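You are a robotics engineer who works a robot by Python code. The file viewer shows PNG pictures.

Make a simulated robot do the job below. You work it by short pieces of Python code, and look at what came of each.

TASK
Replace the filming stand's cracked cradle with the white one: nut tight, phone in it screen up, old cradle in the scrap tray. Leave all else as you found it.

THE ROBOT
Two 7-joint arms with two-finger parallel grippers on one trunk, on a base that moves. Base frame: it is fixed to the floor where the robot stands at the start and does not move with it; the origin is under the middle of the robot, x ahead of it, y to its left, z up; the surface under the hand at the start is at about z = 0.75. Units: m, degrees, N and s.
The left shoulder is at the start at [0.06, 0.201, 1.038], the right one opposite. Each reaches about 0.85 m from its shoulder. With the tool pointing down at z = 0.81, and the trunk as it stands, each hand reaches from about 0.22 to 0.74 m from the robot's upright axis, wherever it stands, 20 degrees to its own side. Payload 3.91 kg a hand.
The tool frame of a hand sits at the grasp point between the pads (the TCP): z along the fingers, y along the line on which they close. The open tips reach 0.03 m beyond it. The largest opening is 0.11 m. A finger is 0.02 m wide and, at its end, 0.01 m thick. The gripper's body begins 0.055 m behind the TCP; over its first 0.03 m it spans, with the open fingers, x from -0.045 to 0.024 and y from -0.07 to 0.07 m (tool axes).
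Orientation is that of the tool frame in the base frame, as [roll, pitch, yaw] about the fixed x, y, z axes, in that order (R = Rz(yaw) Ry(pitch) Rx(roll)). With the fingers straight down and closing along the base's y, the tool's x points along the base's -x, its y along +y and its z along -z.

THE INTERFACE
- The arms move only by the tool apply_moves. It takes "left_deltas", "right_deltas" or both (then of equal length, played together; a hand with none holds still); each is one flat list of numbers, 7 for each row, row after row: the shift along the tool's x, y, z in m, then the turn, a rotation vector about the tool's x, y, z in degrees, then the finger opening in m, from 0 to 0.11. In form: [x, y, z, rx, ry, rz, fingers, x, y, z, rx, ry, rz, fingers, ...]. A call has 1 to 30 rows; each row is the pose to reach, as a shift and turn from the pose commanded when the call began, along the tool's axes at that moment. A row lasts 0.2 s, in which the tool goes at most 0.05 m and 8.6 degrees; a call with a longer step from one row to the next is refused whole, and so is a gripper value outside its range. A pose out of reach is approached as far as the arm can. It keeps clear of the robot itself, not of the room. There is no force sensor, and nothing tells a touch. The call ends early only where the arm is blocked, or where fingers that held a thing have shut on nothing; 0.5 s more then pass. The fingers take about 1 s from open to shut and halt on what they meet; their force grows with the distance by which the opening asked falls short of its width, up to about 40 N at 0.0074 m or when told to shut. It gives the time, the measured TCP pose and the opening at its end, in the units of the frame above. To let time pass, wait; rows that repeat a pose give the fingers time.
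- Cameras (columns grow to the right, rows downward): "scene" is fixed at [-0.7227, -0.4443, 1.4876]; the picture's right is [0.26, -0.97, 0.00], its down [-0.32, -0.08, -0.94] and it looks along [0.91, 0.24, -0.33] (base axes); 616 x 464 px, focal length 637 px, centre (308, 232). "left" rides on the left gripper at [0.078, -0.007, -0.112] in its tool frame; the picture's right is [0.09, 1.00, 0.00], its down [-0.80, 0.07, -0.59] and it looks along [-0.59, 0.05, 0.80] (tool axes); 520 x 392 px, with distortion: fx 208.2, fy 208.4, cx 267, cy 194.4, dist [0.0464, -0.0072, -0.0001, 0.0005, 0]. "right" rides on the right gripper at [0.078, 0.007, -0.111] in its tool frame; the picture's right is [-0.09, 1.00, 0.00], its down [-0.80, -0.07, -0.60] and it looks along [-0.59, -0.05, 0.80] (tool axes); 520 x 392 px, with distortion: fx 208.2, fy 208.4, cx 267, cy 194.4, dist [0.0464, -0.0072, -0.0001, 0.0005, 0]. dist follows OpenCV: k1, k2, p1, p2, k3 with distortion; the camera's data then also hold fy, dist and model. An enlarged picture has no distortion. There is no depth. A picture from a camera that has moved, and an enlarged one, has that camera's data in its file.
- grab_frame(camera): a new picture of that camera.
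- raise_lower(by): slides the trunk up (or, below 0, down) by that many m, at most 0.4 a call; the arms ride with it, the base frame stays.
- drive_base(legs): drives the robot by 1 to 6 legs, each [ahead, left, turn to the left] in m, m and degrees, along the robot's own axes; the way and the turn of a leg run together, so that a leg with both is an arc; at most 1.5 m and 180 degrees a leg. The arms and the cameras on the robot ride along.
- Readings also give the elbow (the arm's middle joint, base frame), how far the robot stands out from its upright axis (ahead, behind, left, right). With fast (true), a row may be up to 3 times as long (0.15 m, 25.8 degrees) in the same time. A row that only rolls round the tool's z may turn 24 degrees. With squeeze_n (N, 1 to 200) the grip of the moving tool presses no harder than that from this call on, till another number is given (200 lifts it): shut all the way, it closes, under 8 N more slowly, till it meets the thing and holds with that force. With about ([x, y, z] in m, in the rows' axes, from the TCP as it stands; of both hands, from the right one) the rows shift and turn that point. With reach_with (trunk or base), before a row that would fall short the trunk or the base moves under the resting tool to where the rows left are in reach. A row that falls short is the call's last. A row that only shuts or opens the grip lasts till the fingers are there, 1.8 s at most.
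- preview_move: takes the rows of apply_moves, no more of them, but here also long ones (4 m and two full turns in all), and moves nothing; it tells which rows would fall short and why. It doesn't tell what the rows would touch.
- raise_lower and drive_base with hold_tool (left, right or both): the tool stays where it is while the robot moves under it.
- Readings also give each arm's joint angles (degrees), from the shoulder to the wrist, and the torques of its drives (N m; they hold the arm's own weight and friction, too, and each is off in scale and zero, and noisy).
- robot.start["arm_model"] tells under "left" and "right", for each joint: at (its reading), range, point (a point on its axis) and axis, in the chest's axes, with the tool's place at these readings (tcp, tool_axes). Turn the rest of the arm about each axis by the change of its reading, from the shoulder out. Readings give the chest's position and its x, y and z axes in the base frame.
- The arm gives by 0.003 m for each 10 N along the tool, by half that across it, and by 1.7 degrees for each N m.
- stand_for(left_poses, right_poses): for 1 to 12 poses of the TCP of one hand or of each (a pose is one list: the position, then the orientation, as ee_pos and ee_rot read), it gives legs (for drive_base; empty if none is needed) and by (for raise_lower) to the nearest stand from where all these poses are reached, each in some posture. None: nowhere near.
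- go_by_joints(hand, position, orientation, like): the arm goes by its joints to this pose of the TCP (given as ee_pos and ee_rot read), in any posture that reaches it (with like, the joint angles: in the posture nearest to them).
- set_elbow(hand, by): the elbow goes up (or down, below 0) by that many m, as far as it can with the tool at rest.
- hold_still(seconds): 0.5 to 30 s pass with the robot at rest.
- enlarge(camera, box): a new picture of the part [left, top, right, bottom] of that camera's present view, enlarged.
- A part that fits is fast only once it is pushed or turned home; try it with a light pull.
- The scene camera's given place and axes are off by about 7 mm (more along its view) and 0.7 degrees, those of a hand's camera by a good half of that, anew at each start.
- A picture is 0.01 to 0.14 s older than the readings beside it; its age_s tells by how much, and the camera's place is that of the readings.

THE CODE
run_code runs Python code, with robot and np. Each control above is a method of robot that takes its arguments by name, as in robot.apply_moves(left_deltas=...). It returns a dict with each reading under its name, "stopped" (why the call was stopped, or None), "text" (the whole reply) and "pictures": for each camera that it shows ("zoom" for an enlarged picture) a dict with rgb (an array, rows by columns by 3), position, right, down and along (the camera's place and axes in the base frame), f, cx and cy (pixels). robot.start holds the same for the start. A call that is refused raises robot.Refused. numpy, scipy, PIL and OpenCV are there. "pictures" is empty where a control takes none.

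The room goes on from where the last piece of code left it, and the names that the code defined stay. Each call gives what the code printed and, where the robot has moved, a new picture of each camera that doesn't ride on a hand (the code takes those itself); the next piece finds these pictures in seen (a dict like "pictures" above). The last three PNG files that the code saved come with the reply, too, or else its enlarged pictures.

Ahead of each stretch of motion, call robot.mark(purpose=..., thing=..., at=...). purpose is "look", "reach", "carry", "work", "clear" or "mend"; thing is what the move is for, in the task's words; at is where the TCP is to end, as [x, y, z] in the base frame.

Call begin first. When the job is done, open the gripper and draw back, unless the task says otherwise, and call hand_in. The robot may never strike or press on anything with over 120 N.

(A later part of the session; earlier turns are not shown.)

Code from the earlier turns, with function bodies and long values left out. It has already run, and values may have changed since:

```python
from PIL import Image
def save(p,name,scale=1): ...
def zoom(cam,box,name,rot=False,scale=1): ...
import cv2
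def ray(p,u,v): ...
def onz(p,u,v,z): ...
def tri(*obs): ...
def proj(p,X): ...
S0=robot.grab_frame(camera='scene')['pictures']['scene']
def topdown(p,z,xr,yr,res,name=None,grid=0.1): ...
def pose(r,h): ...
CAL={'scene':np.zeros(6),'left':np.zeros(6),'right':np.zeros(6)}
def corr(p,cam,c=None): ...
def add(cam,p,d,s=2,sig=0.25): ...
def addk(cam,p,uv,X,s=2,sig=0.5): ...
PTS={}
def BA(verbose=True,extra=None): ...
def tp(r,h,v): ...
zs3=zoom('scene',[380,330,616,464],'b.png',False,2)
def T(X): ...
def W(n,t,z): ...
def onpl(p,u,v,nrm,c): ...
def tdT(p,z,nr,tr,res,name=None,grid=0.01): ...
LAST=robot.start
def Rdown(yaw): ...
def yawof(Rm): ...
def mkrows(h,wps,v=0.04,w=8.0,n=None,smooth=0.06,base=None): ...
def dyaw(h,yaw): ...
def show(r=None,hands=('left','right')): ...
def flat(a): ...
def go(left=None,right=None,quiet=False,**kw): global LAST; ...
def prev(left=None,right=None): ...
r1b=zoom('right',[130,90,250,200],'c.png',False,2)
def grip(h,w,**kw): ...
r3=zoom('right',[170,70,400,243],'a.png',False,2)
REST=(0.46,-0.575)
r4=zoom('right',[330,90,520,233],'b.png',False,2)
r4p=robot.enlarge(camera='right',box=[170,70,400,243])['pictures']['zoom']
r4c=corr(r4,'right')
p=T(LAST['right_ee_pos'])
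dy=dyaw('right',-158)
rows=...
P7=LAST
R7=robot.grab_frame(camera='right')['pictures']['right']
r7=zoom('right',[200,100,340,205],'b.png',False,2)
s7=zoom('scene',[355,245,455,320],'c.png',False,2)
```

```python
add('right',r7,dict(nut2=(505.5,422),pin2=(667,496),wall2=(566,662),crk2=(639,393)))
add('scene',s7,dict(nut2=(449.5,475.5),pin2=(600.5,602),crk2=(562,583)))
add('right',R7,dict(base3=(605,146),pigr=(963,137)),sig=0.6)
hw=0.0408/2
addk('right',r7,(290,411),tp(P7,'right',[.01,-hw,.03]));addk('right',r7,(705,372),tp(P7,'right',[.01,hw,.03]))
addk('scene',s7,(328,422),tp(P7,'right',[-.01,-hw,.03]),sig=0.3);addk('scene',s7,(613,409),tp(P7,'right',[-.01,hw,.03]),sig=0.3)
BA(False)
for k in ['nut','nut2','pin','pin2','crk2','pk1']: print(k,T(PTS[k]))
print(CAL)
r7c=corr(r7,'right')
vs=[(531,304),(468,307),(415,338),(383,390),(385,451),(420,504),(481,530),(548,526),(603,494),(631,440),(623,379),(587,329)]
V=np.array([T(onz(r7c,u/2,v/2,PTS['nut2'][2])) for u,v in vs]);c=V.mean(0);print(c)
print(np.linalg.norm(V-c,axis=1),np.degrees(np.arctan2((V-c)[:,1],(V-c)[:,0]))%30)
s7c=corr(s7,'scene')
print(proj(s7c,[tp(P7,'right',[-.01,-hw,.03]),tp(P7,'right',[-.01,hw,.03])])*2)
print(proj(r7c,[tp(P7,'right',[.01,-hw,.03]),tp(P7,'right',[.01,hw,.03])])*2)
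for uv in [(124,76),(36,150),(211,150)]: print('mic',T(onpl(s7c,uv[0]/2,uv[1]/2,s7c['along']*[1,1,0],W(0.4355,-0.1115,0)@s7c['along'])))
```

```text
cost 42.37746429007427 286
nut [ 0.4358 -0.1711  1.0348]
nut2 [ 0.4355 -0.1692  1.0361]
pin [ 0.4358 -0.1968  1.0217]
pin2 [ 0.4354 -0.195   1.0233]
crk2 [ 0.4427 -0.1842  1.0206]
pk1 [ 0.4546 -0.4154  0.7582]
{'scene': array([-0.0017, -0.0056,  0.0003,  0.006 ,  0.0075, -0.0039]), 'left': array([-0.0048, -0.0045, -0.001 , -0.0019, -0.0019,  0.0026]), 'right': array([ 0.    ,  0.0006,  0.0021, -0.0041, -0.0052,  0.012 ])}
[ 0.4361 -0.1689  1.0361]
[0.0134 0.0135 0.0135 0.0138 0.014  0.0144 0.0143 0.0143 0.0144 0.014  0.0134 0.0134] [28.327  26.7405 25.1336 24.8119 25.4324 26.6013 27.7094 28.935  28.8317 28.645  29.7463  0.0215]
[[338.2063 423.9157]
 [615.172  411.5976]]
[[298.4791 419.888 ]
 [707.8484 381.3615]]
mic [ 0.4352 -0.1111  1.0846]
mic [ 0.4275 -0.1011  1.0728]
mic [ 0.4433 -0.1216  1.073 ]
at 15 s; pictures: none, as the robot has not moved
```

```python
NUT=W(0.4355,-0.1692,1.0562)
rows=mkrows('right',[(NUT,dyaw('right',-160),0.037)],v=0.012)
go(right=rows)
r8a=robot.enlarge(camera='right',box=[200,100,340,205])['pictures']['zoom'];P8a=LAST
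grip('right',0.0,squeeze_n=30);P8=LAST
r8=robot.enlarge(camera='right',box=[200,100,340,205])['pictures']['zoom']
s8=robot.enlarge(camera='scene',box=[355,245,455,320])['pictures']['zoom']
l8=robot.enlarge(camera='left',box=[0,0,280,200])['pictures']['zoom']
robot.mark(purpose='work',thing='nut',at=flat(NUT))
go(right=np.array([[0,0,0,0,0,-a,0] for a in (3,8,15,22,30)]));P9=LAST
r9=robot.enlarge(camera='right',box=[200,100,340,205])['pictures']['zoom']
s9=robot.enlarge(camera='scene',box=[355,245,455,320])['pictures']['zoom']
l9=robot.enlarge(camera='left',box=[0,0,280,200])['pictures']['zoom']
def side(ps,name): Image.fromarray(np.hstack([p['rgb'] for p in ps])).save(name)
side([r8a,r8,r9],'a.png');side([s8,s9],'b.png');side([l8,l9],'c.png')
```

```text
t 16.1 stopped None base [-0.0002, -0.0006, 0.1] trunk [-0.482, 0.108]
right T [ 0.4362 -0.1695  1.0566] rot [180.0, 0.2, 19.8] w 0.0375 
  q [6.8, -4.1, -1.3, 109.7, -21.1, 72.6, 158.1] tau [-2.57, -4.6, 2.19, -6.4, 0.07, 0.1, -0.06] elbowT [ 0.1564 -0.2743  1.3539]
t 17.1 stopped None base [-0.0002, -0.0006, 0.1] trunk [-0.482, 0.108]
right T [ 0.4362 -0.1693  1.0568] rot [-179.8, 0.2, 19.8] w 0.027 
  q [6.8, -4.0, -1.3, 109.6, -20.9, 72.8, 157.9] tau [-1.72, -5.73, 1.75, -6.11, -0.05, 0.12, -0.05] elbowT [ 0.1564 -0.2743  1.3539]
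t 18.5 stopped None base [-0.0002, -0.0006, 0.1] trunk [-0.482, 0.108]
right T [ 0.4365 -0.1692  1.0568] rot [-179.6, 0.3, 49.9] w 0.027 
  q [5.7, -3.8, -2.3, 109.4, -21.0, 73.0, 128.0] tau [-2.43, -4.65, 1.93, -6.44, 0.06, -0.03, -0.05] elbowT [ 0.1594 -0.2733  1.3564]
at 18 s; pictures: scene, a.png, b.png, c.png
```

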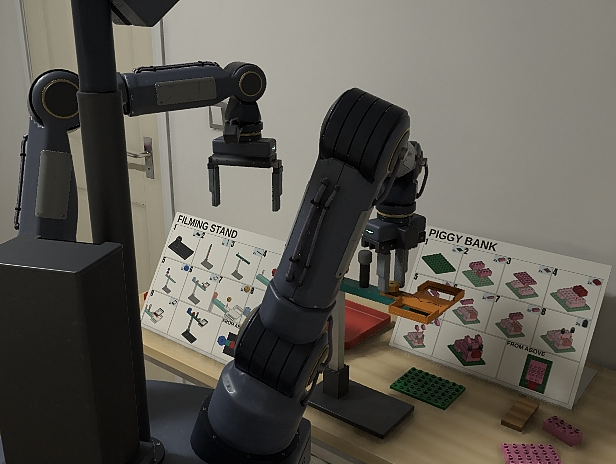

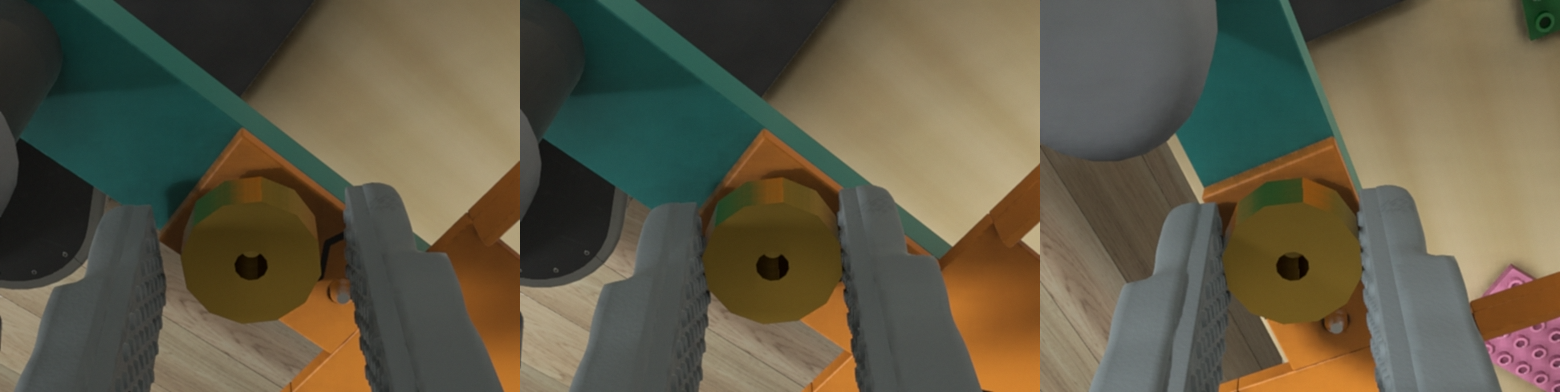

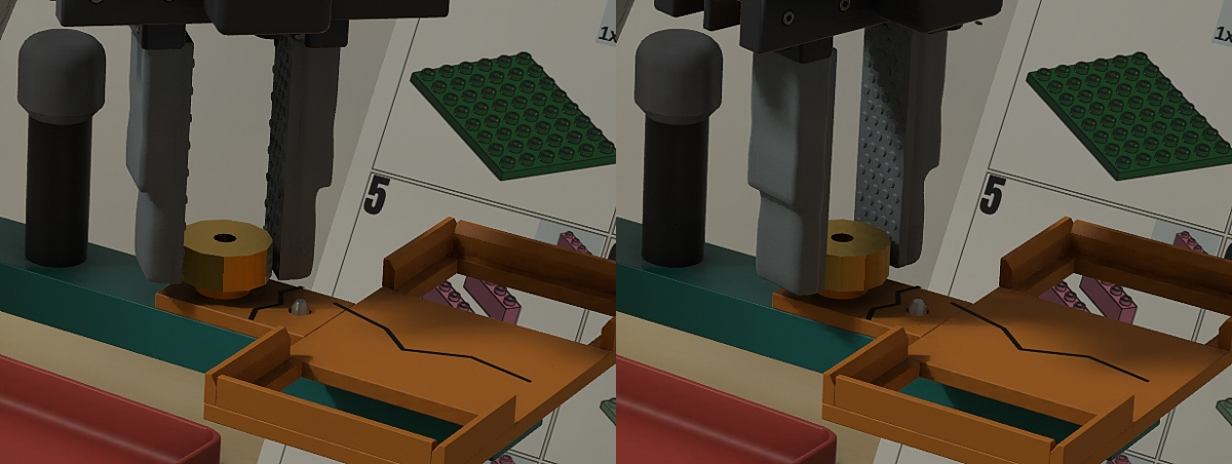

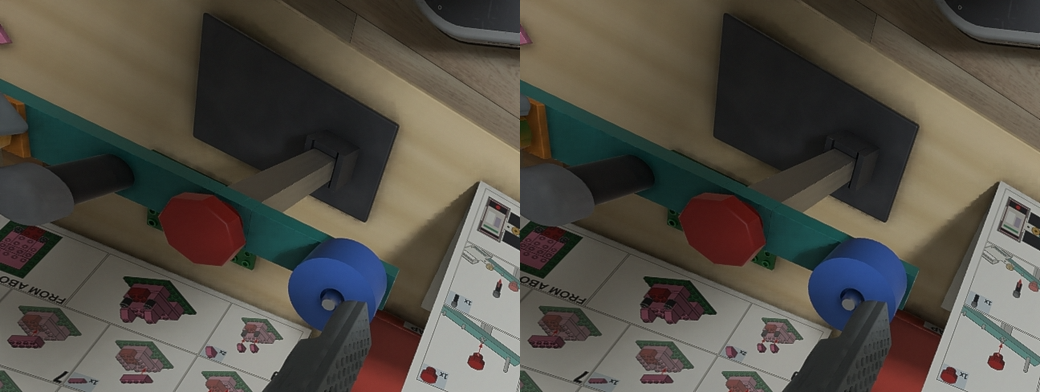

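```python
def roll(total,dz,w,step=22.):
    n=int(np.ceil(abs(total)/step))+2
    sp=np.ones(n);sp[0]=sp[-1]=0.3;sp[1]=sp[-2]=0.7
    u=np.cumsum(sp)/sp.sum()
    return np.array([[0,0,-dz*a,0,0,-total*a,w] for a in u])   # total>0: anticlockwise from above, dz>0: up
def E(cam,box): return robot.enlarge(camera=cam,box=box)['pictures']['zoom']
RB=[200,100,340,205];SB=[355,245,455,320]
rows=roll(285,0.0015,0);prev(right=rows)
try:
    go(right=rows)
except robot.Refused as e:
    print(e)
P10=LAST;r10=E('right',RB);s10=E('scene',SB)
save(r10,'a.png',2);save(s10,'b.png',2);save(s8,'c.png',2)
```

```text
every row is in reach
t 21.8 stopped None base [-0.0002, -0.0006, 0.1] trunk [-0.482, 0.108]
right T [ 0.4362 -0.1681  1.057 ] rot [179.7, 0.1, -25.0] w 0.027 
  q [-5.1, -4.2, -12.3, 109.5, -22.0, 73.3, -156.0] tau [-3.34, -3.58, 2.79, -6.43, 0.56, -0.31, -0.06] elbowT [ 0.1565 -0.2804  1.3511]
at 22 s; pictures: scene, a.png, b.png, c.png
```

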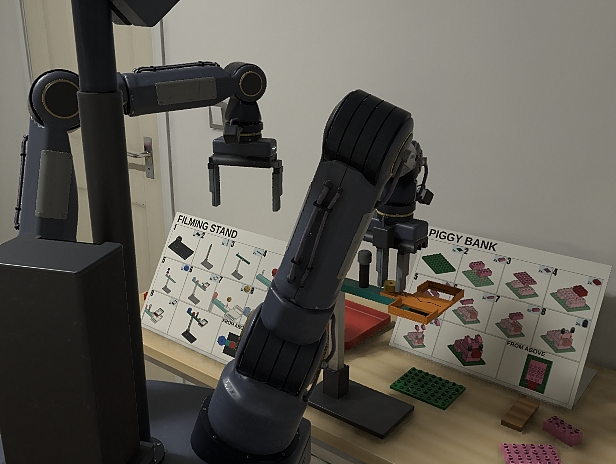

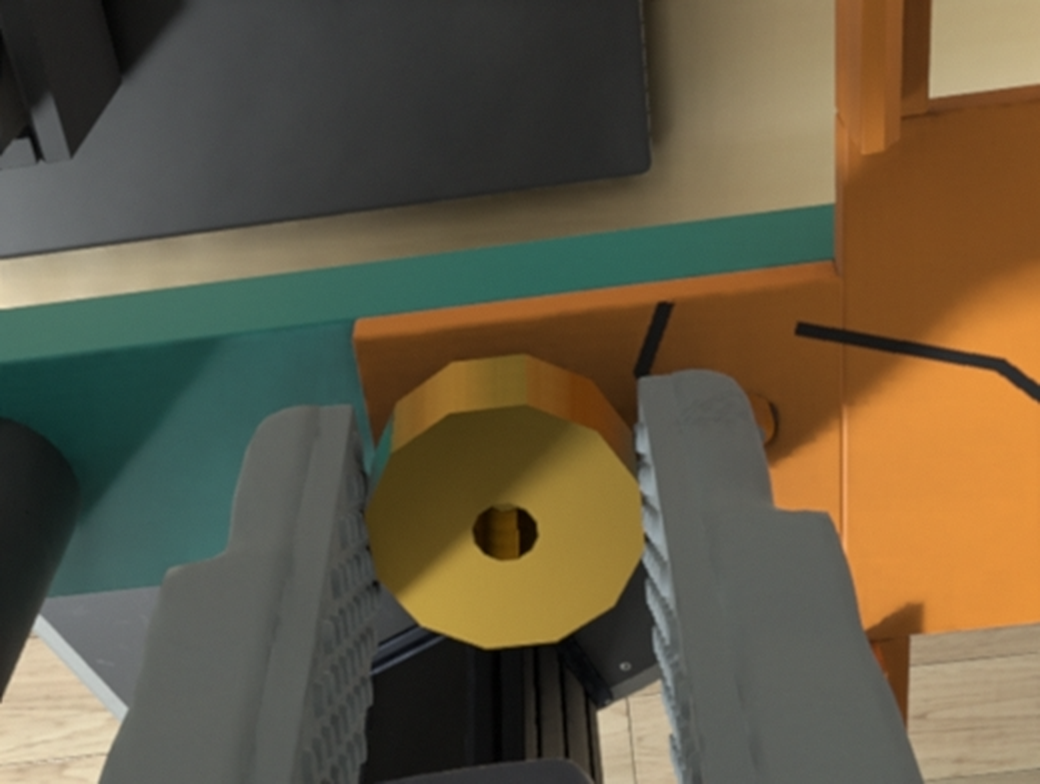

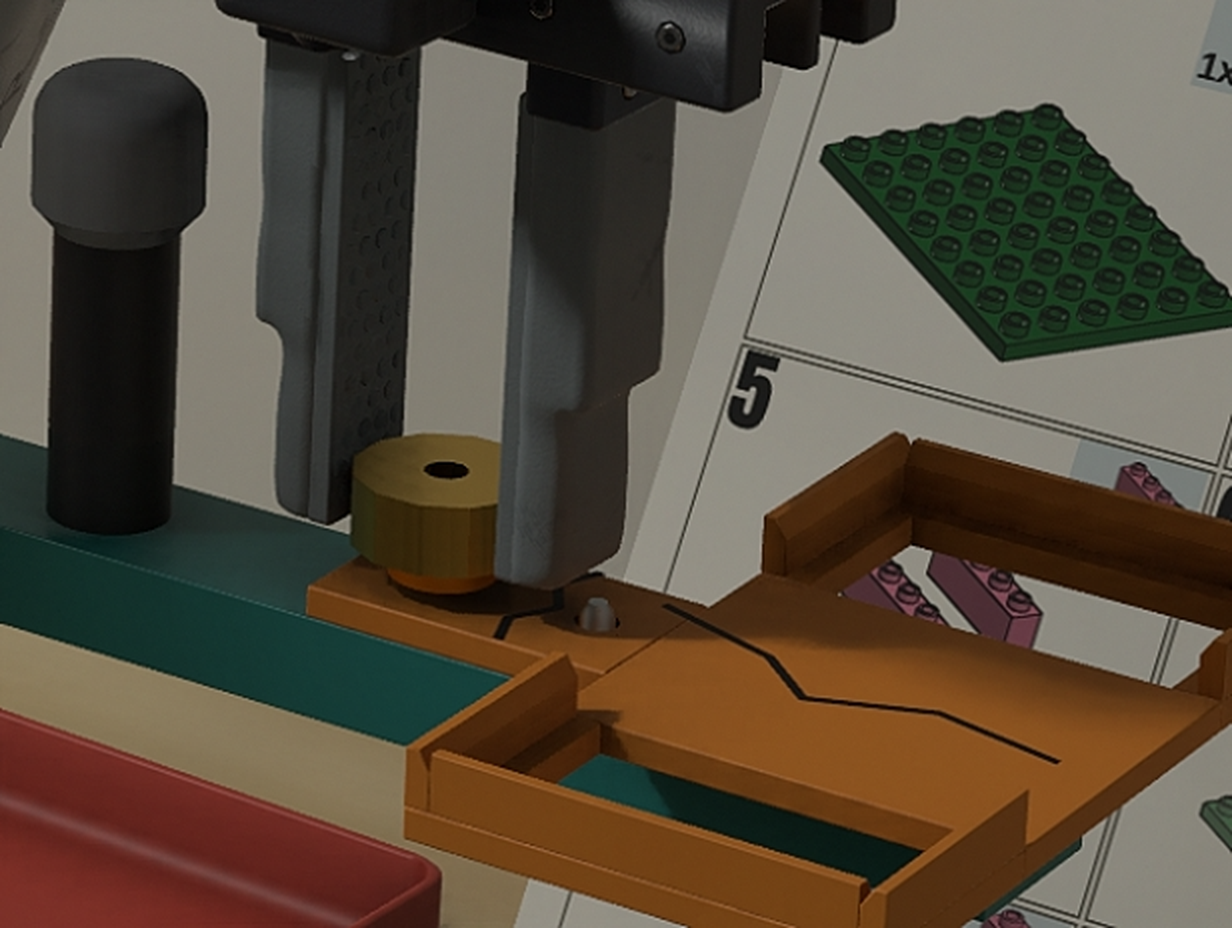

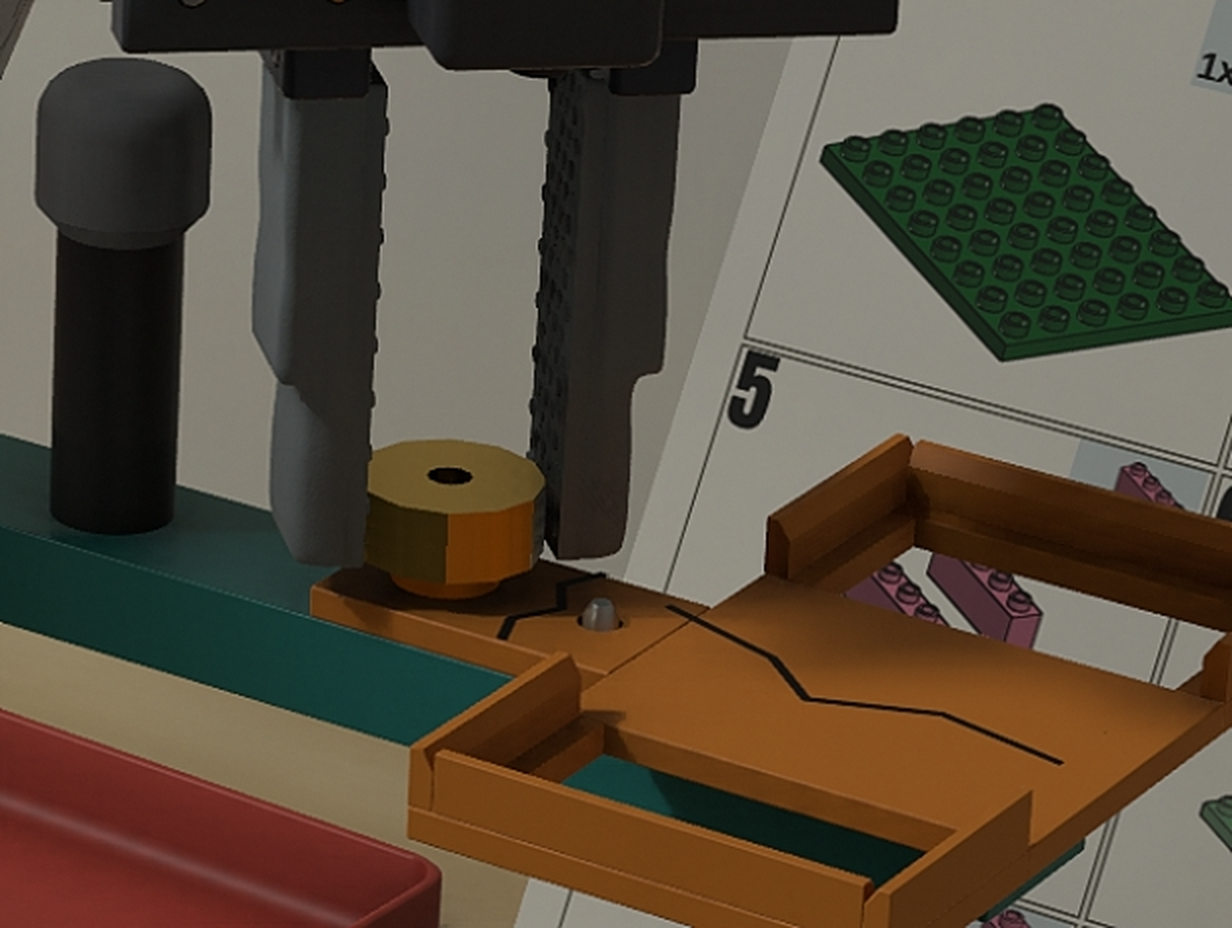

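```python
def blob(p,c,rad,thr):
    g=p['rgb'].astype(float).sum(2)/3
    yy,xx=np.mgrid[:g.shape[0],:g.shape[1]]
    m=(abs(xx-c[0])<rad[0])&(abs(yy-c[1])<rad[1])&(g<thr)
    return np.array([xx[m].mean(),yy[m].mean()]) if m.any() else np.array([np.nan]*2)
def shift(p0,p1,box,m=25):
    l,t,r,b=box
    a=cv2.cvtColor(p0['rgb'],cv2.COLOR_RGB2GRAY)[t:b,l:r];g=cv2.cvtColor(p1['rgb'],cv2.COLOR_RGB2GRAY)
    l0,t0=max(l-m,0),max(t-m,0)
    s=cv2.matchTemplate(g[t0:b+m,l0:r+m],a,cv2.TM_CCOEFF_NORMED)
    y,x=np.unravel_index(s.argmax(),s.shape)
    def sub(v,i): return 0 if i in(0,len(v)-1) else 0.5*(v[i-1]-v[i+1])/(v[i-1]-2*v[i]+v[i+1])
    return np.array([x+sub(s[y],x)+l0-l,y+sub(s[:,x],y)+t0-t,s.max()])
def nutrise(s):
    a=shift(s7,s,(208,229,242,247));b=shift(s7,s,(330,295,420,355));c=shift(s7,s,(15,225,95,275))
    print('nut',a,'cradle',b,'mic foot',c,'rise mm %.2f'%(-(a[1]-(b[1]+c[1])/2)/3.25))
    return -(a[1]-(b[1]+c[1])/2)/3.25
nutrise(s10)
grip('right',0.037,quiet=True)
sa=E('scene',SB);nutrise(sa);show(hands=['right'])
go(right=roll(-300,-0.0007,0.037))
ra=E('right',RB)
grip('right',0.0)
rb=E('right',RB)
rows=roll(300,0.0008,0);rows[-3:,2]-=[0.0005,0.001,0.0013]
go(right=rows)
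r11=E('right',RB);s11=E('scene',SB);nutrise(s11)
side([ra,rb,r11],'a.png');save(s11,'b.png',2)
```

```text
nut [-1.5968 -2.9081  0.9673] cradle [-1.184  -0.0654  0.8994] mic foot [-1.4661  0.0482  0.9874] rise mm 0.89
nut [-0.2553 -2.4163  0.942 ] cradle [-0.5836  0.0617  0.8411] mic foot [-0.5146  0.145   0.9842] rise mm 0.78
t 22.5 stopped None base [-0.0002, -0.0006, 0.1] trunk [-0.482, 0.108]
right T [ 0.436  -0.1692  1.057 ] rot [179.8, 0.1, -24.9] w 0.037 
  q [-5.1, -4.2, -12.2, 109.5, -22.0, 73.4, -156.0] tau [-1.51, -3.82, 1.81, -6.37, 0.02, 0.1, -0.04] elbowT [ 0.1565 -0.2804  1.3511]
t 26.1 stopped None base [-0.0002, -0.0006, 0.1] trunk [-0.482, 0.108]
right T [ 0.4359 -0.1697  1.0571] rot [-179.9, 0.2, 34.9] w 0.037 
  q [8.0, -4.1, -0.1, 109.6, -21.0, 72.9, 142.9] tau [-1.59, -4.9, 2.17, -6.4, -0.02, 0.02, 0.0] elbowT [ 0.1535 -0.2746  1.3552]
t 27.1 stopped None base [-0.0002, -0.0006, 0.1] trunk [-0.482, 0.108]
right T [ 0.4359 -0.17    1.0572] rot [-179.9, -0.1, 35.1] w 0.0266 
  q [8.0, -4.3, -0.2, 109.7, -20.8, 72.6, 142.7] tau [-2.07, -5.06, 2.05, -6.52, -0.17, 0.24, 0.05] elbowT [ 0.1557 -0.2743  1.3563]
t 30.7 stopped None base [-0.0002, -0.0006, 0.1] trunk [-0.482, 0.108]
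right T [ 0.4359 -0.1693  1.0581] rot [179.8, 0.2, -24.9] w 0.0253 
  q [-3.8, -4.1, -11.1, 109.3, -21.8, 73.6, -156.3] tau [-3.07, -4.66, 2.71, -7.63, 0.21, -0.21, -0.05] elbowT [ 0.1568 -0.2779  1.3551]
nut [ 0.0021 -5.8123  0.9627] cradle [-0.2337 -0.7526  0.8982] mic foot [-0.2123 -0.1344  0.9932] rise mm 1.65
at 31 s; pictures: scene, a.png, b.png
```

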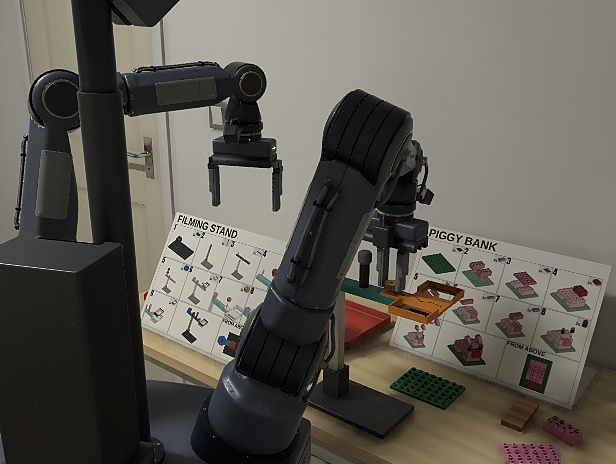

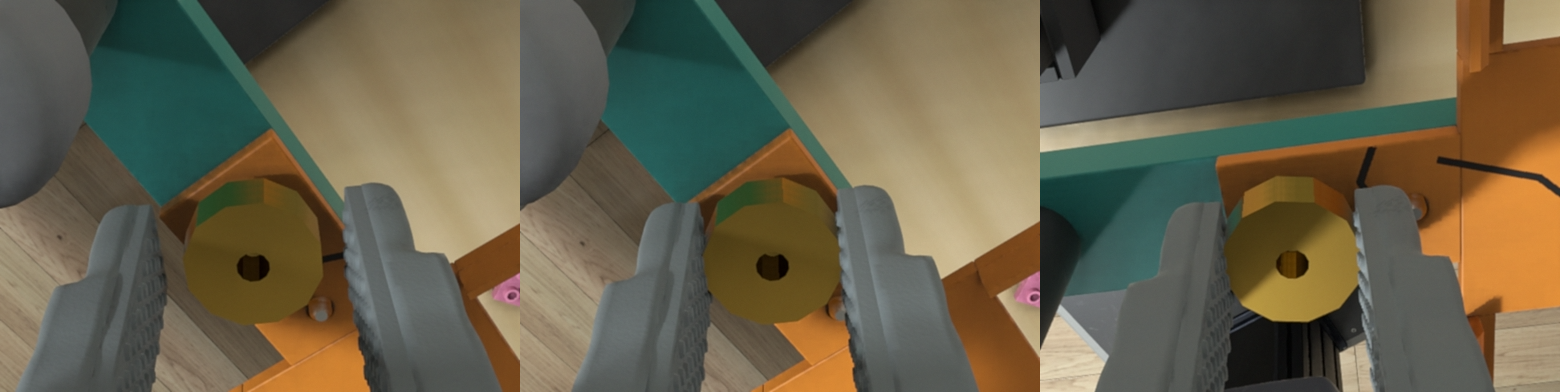

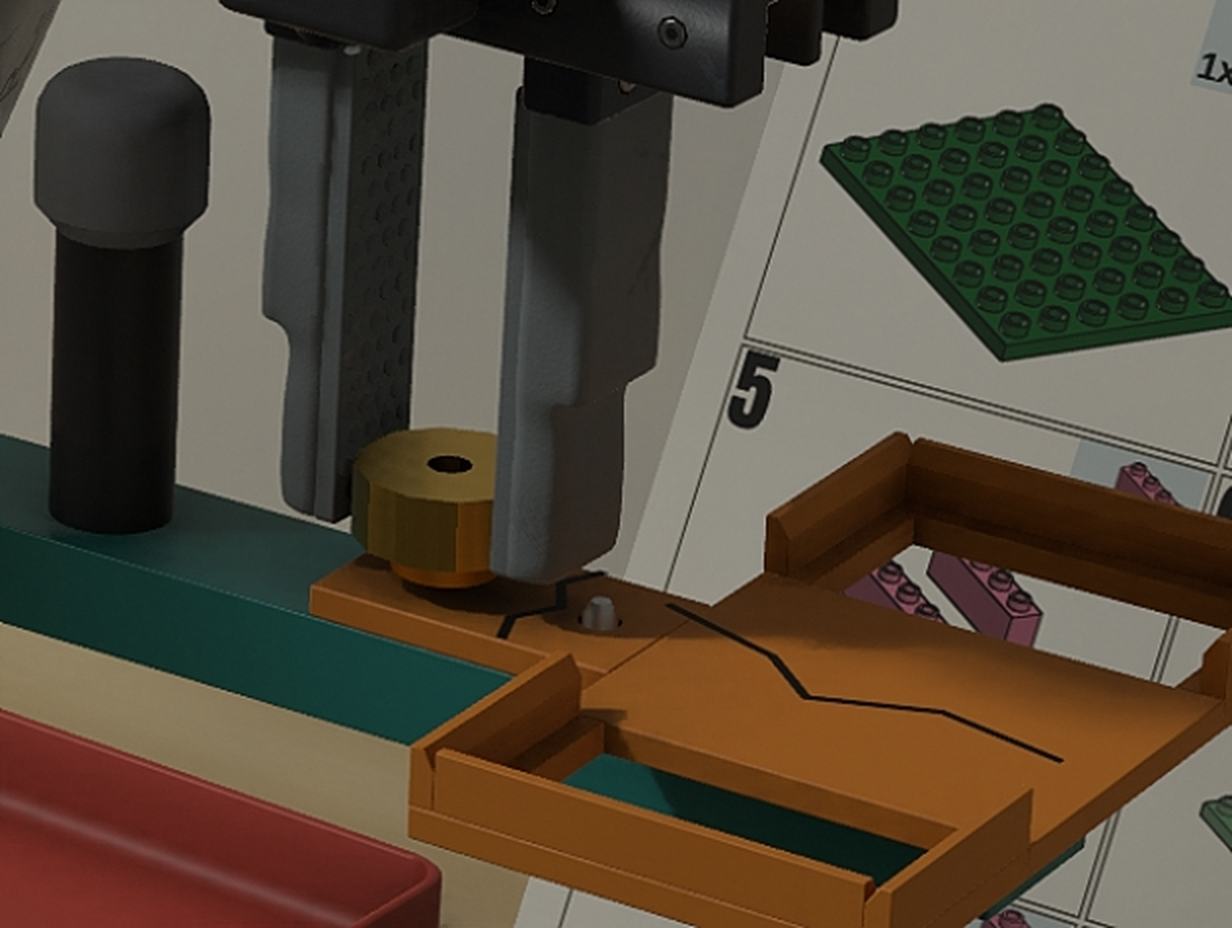

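```python
def unstroke(back=-0.0012):
    global ra,rb,rc,sc
    grip('right',0.037,quiet=True)
    go(right=roll(-300,back,0.037),quiet=True)
    ra=E('right',RB)
    grip('right',0.0)
    rb=E('right',RB)
    rows=roll(300,0.00083,0);rows[-3:,2]-=[0.0005,0.001,0.0013]
    go(right=rows)
    rc=E('right',RB);sc=E('scene',SB);h=nutrise(sc)
    side([ra,rb,rc],'a.png');save(sc,'b.png',2)
    return h
unstroke()
```

```text
t 36.2 stopped None base [-0.0002, -0.0006, 0.1] trunk [-0.482, 0.108]
right T [ 0.4366 -0.1704  1.0592] rot [-179.7, 0.1, 35.0] w 0.0269 
  q [9.3, -4.2, 1.0, 109.4, -20.5, 73.0, 142.4] tau [-1.75, -5.62, 1.74, -6.23, -0.06, 0.14, -0.08] elbowT [ 0.1563 -0.2711  1.3551]
t 39.8 stopped None base [-0.0002, -0.0006, 0.1] trunk [-0.482, 0.108]
right T [ 0.4352 -0.1689  1.0586] rot [179.9, -0.1, -24.9] w 0.0268 
  q [-2.9, -4.5, -10.0, 109.5, -21.8, 73.4, -156.1] tau [-2.81, -5.09, 3.02, -6.79, 0.3, -0.18, 0.01] elbowT [ 0.1568 -0.2793  1.3553]
nut [-0.7733 -9.1712  0.9658] cradle [-1.1739 -1.7037  0.8882] mic foot [-1.0955 -0.787   0.9933] rise mm 2.44
at 40 s; pictures: scene, a.png, b.png
```

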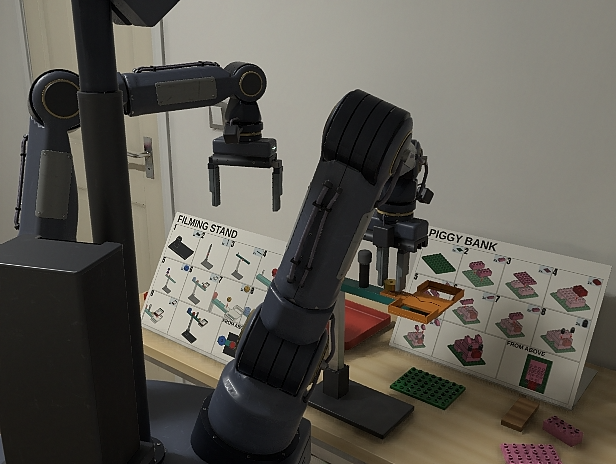

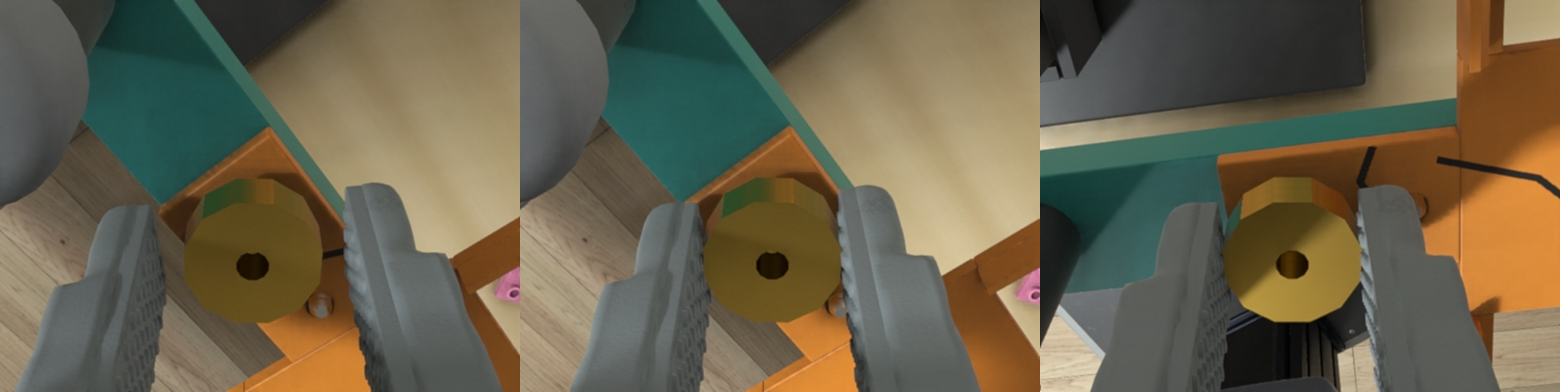

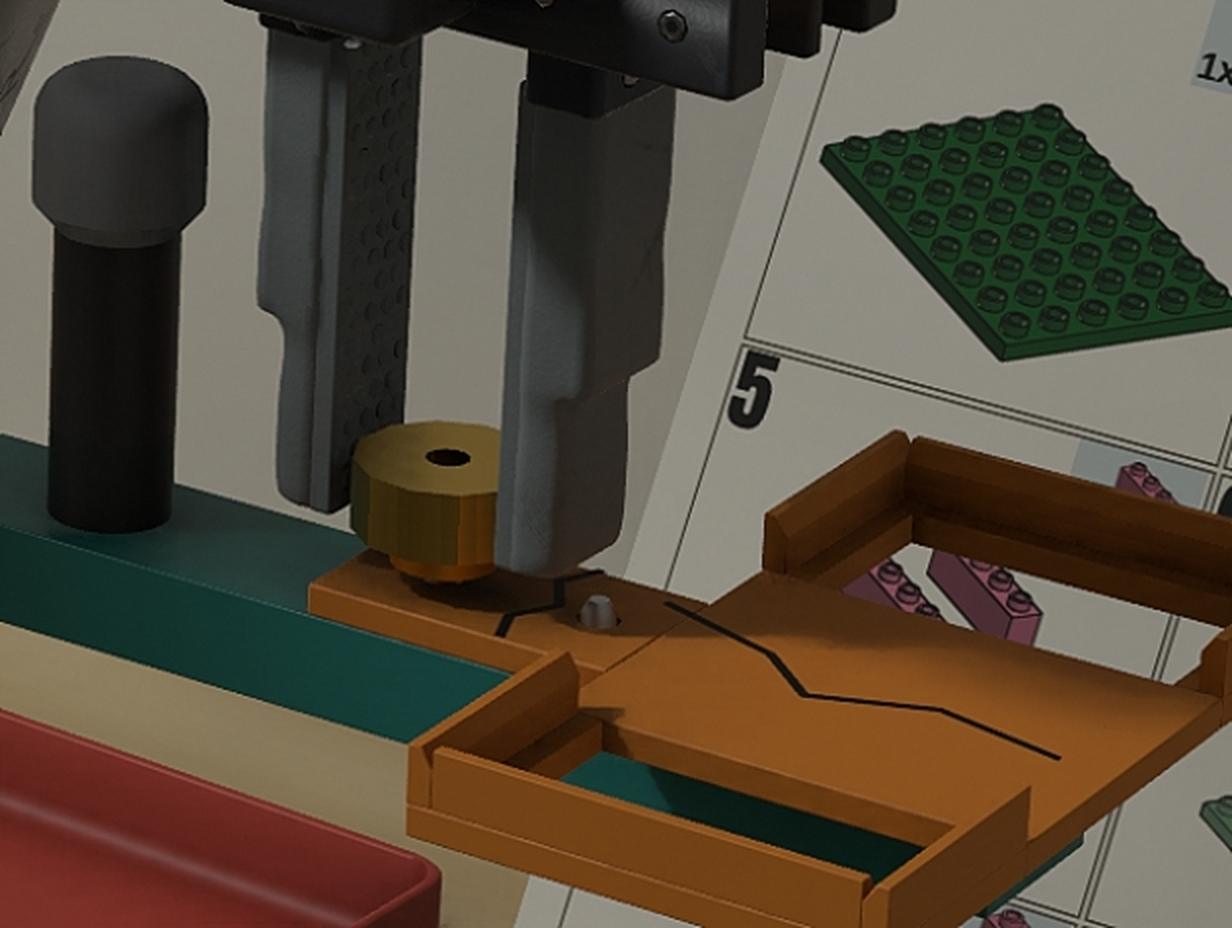

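```python
unstroke(-0.0013)
```

```text
t 45.3 stopped None base [-0.0002, -0.0006, 0.1] trunk [-0.482, 0.108]
right T [ 0.4366 -0.1688  1.0596] rot [180.0, 0.4, 35.2] w 0.0271 
  q [9.8, -4.2, 1.9, 109.3, -20.8, 73.3, 142.6] tau [-1.78, -5.7, 1.78, -6.18, -0.02, 0.14, -0.04] elbowT [ 0.1581 -0.2718  1.3537]
t 48.9 stopped None base [-0.0002, -0.0006, 0.1] trunk [-0.482, 0.108]
right T [ 0.4363 -0.1695  1.0603] rot [179.9, 0.1, -25.0] w 0.027 
  q [-2.3, -4.5, -9.5, 109.3, -21.7, 73.7, -156.2] tau [-3.09, -5.42, 2.92, -6.5, 0.18, -0.01, -0.07] elbowT [ 0.1552 -0.2784  1.3537]
nut [ -1.8711 -11.0391   0.9751] cradle [-2.2626 -0.7621  0.9053] mic foot [-1.9872 -0.1244  0.9965] rise mm 3.26
at 49 s; pictures: scene, a.png, b.png
```

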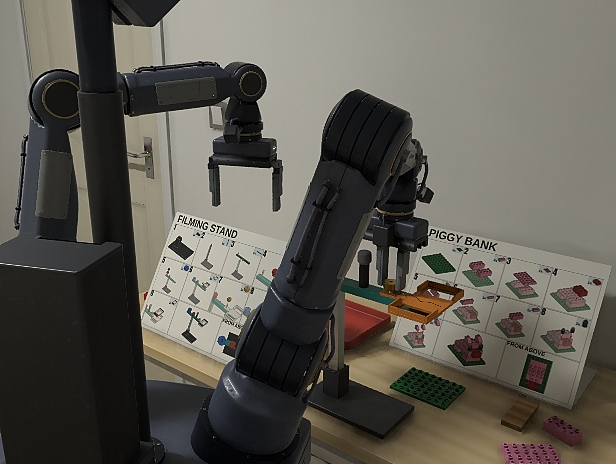

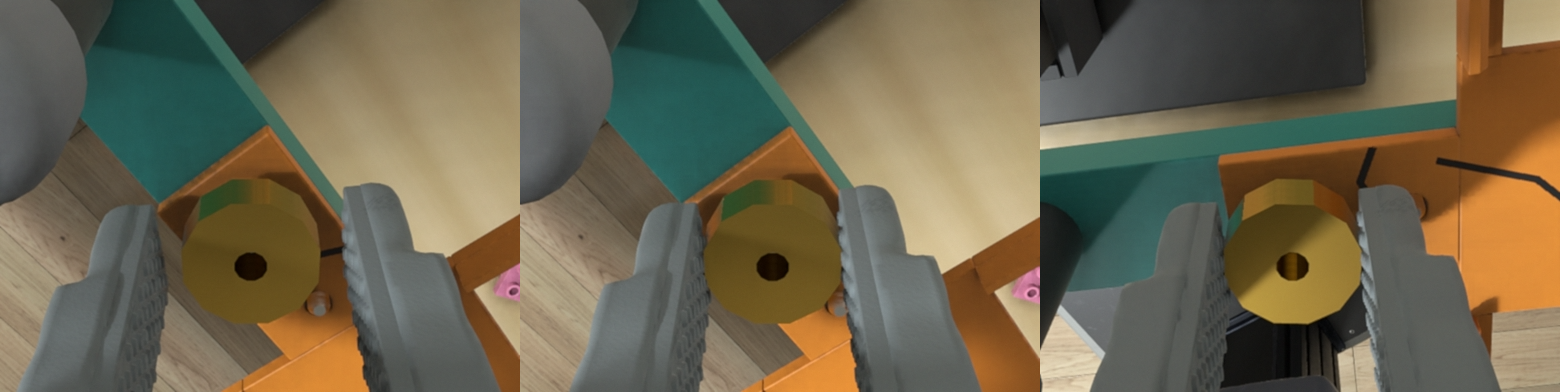

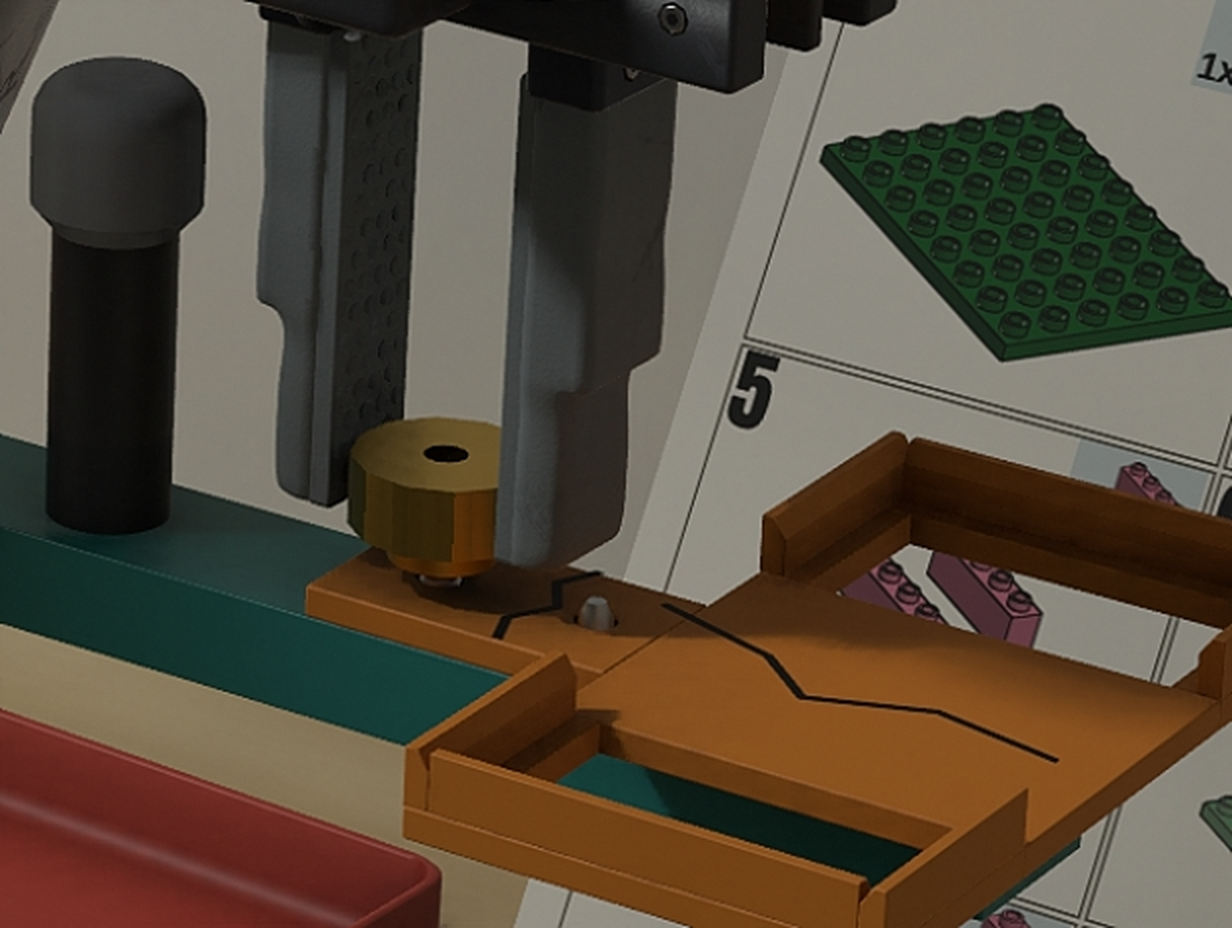

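```python
def unstroke(back=-0.0012,pull=0.002):
    global ra,rb,rc,sc,sa
    grip('right',0.037,quiet=True)
    sa=E('scene',SB);nutrise(sa)
    go(right=roll(-300,back,0.037),quiet=True)
    ra=E('right',RB)
    grip('right',0.0)
    rb=E('right',RB)
    rows=roll(300,0.00083,0);rows[-4:,2]-=pull*np.array([0.3,0.6,0.85,1])
    go(right=rows)
    rc=E('right',RB);sc=E('scene',SB);h=nutrise(sc)
    side([ra,rb,rc],'a.png');save(sc,'b.png',2)
    return h
unstroke(-0.0015)
```

```text
nut [  0.0352 -10.2349   0.9699] cradle [-0.3319  0.1964  0.8542] mic foot [-0.6414  0.2115  0.9864] rise mm 3.21
t 54.3 stopped None base [-0.0002, -0.0006, 0.1] trunk [-0.482, 0.108]
right T [ 0.4356 -0.1684  1.0597] rot [-179.8, 0.1, 34.8] w 0.0254 
  q [10.6, -4.2, 2.3, 109.1, -20.5, 73.3, 142.5] tau [-2.03, -5.83, 1.94, -6.14, 0.01, 0.11, -0.01] elbowT [ 0.1563 -0.2771  1.3558]
t 57.9 stopped None base [-0.0002, -0.0006, 0.1] trunk [-0.482, 0.108]
right T [ 0.4353 -0.1698  1.063 ] rot [179.9, 0.3, -25.0] w 0.0254 
  q [-2.0, -4.4, -9.2, 108.8, -21.5, 74.4, -156.4] tau [-2.22, -4.12, 2.01, -6.61, 0.06, 0.13, -0.03] elbowT [ 0.1541 -0.2782  1.355 ]
nut [  0.6035 -19.9939   0.9726] cradle [-0.2355 -0.0553  0.912 ] mic foot [-0.0635 -0.1097  0.9961] rise mm 6.13
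at 58 s; pictures: scene, a.png, b.png
```

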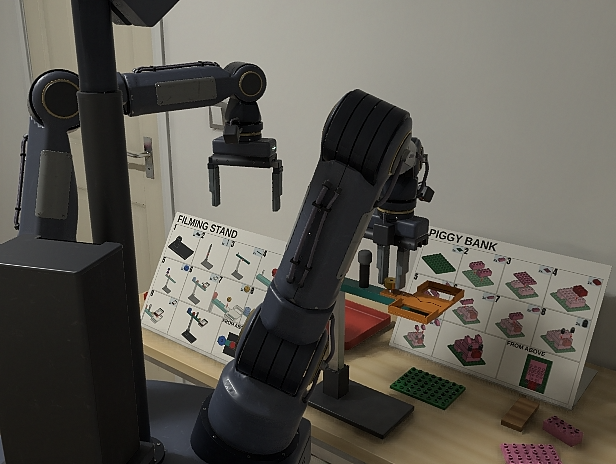

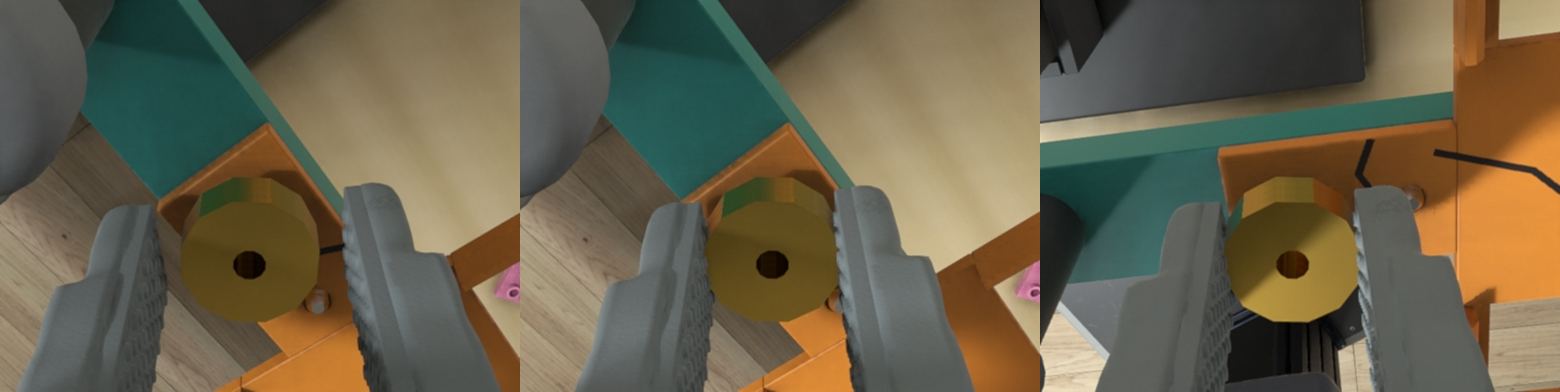

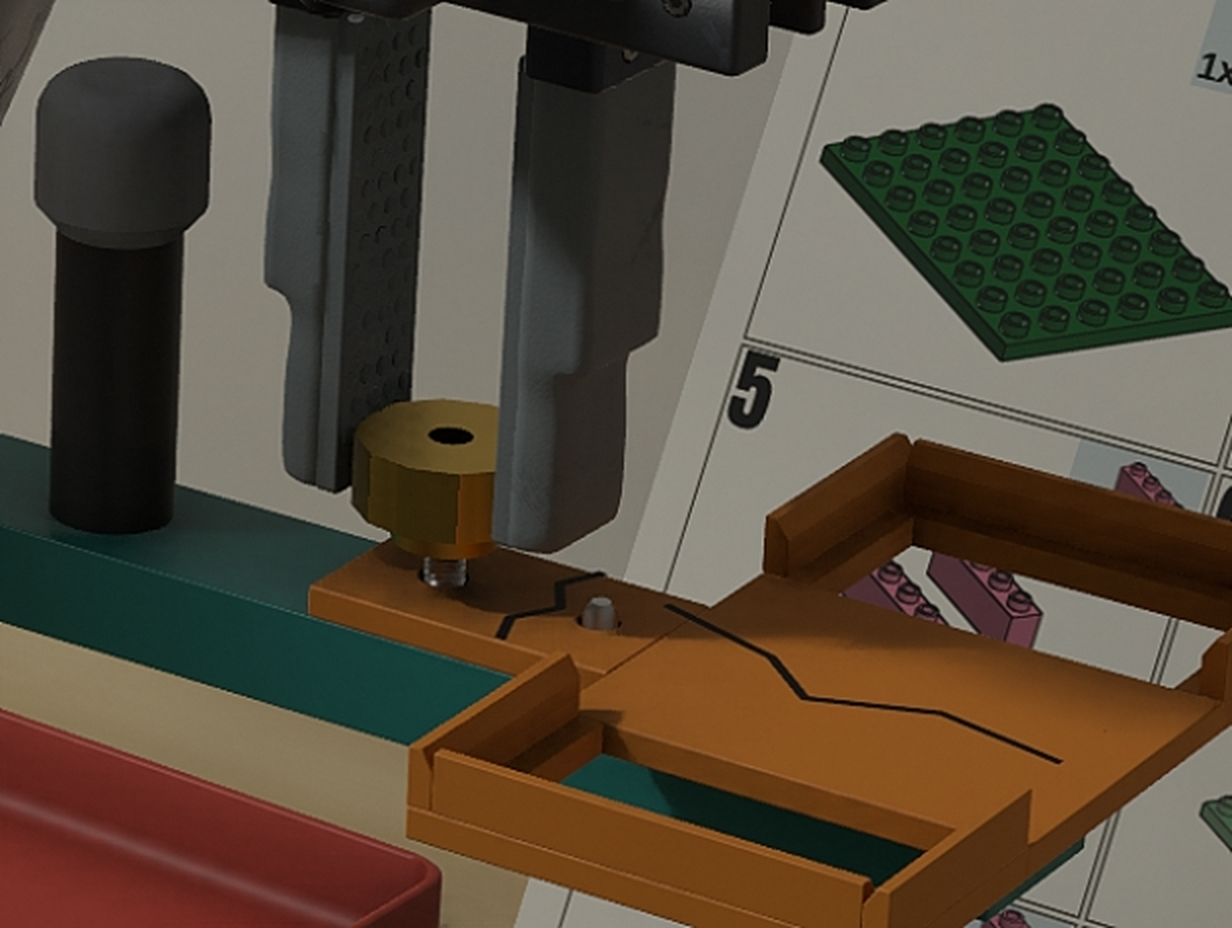

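```python
PN=LAST;rN=rc;sN=sc
R7c=corr(R7,'right')
for uv in [(0,222),(150,255),(300,300),(398,350),(390,420)]:
    print([T(onz(R7c,uv[0]/2,uv[1]/2,z))@np.eye(3) for z in (0.8,)],[onz(R7c,uv[0]/2,uv[1]/2,z) for z in (0.75,0.8,0.85)])
print(tri((R7c,378/2,352/2),(corr(S0,'scene'),310,422)))
robot.mark(purpose='carry',thing='nut',at=flat(W(0.4353,-0.1698,1.163)))
LAST=robot.raise_lower(by=0.10);show();P12=LAST
s12=zoom('scene',SB,'b.png',False,2)
r12=zoom('right',[180,40,400,205],'a.png',False,2)
L12=robot.grab_frame(camera='left')['pictures']['left'];save(L12,'c.png',2)
```

```text
[array([0.1178, 0.1674, 0.8   ])] [array([0.1442, 0.1603, 0.75  ]), array([0.1741, 0.1077, 0.8   ]), array([0.204 , 0.0551, 0.85  ])]
[array([0.1661, 0.0663, 0.8   ])] [array([0.1495, 0.0341, 0.75  ]), array([ 0.1788, -0.0042,  0.8   ]), array([ 0.2081, -0.0425,  0.85  ])]
[array([ 0.2085, -0.0532,  0.8   ])] [array([ 0.1406, -0.1086,  0.75  ]), array([ 0.1709, -0.1307,  0.8   ]), array([ 0.2012, -0.1529,  0.85  ])]
[array([ 0.2177, -0.1556,  0.8   ])] [array([ 0.1049, -0.2189,  0.75  ]), array([ 0.1392, -0.2285,  0.8   ]), array([ 0.1736, -0.2382,  0.85  ])]
[array([ 0.1217, -0.1964,  0.8   ])] [array([-0.0128, -0.2187,  0.75  ]), array([ 0.0349, -0.2284,  0.8   ]), array([ 0.0825, -0.2381,  0.85  ])]
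(array([ 0.1617, -0.22  ,  0.8435]), array([0.0012, 0.0012]))
t 59.7 stopped None base [-0.0002, -0.0006, 0.1] trunk [-0.582, 0.008]
left T [0.3613 0.1121 1.2724] rot [179.9, -0.1, -180.0] w 0.1097 
  q [-46.7, 27.8, 0.9, 73.5, -13.8, 93.8, 48.5] tau [-1.93, -13.92, 1.66, -5.3, 0.22, 0.15, -0.17] elbowT [0.0768 0.2466 1.456 ]
right T [ 0.4358 -0.1686  1.1625] rot [179.9, 0.4, -25.1] w 0.0254 
  q [-8.0, -4.5, -14.8, 108.9, -21.9, 74.4, -155.8] tau [-2.45, -4.12, 2.42, -6.51, 0.04, 0.13, -0.01] elbowT [ 0.1568 -0.2806  1.4522]
at 60 s; pictures: scene, b.png, a.png, c.png
```

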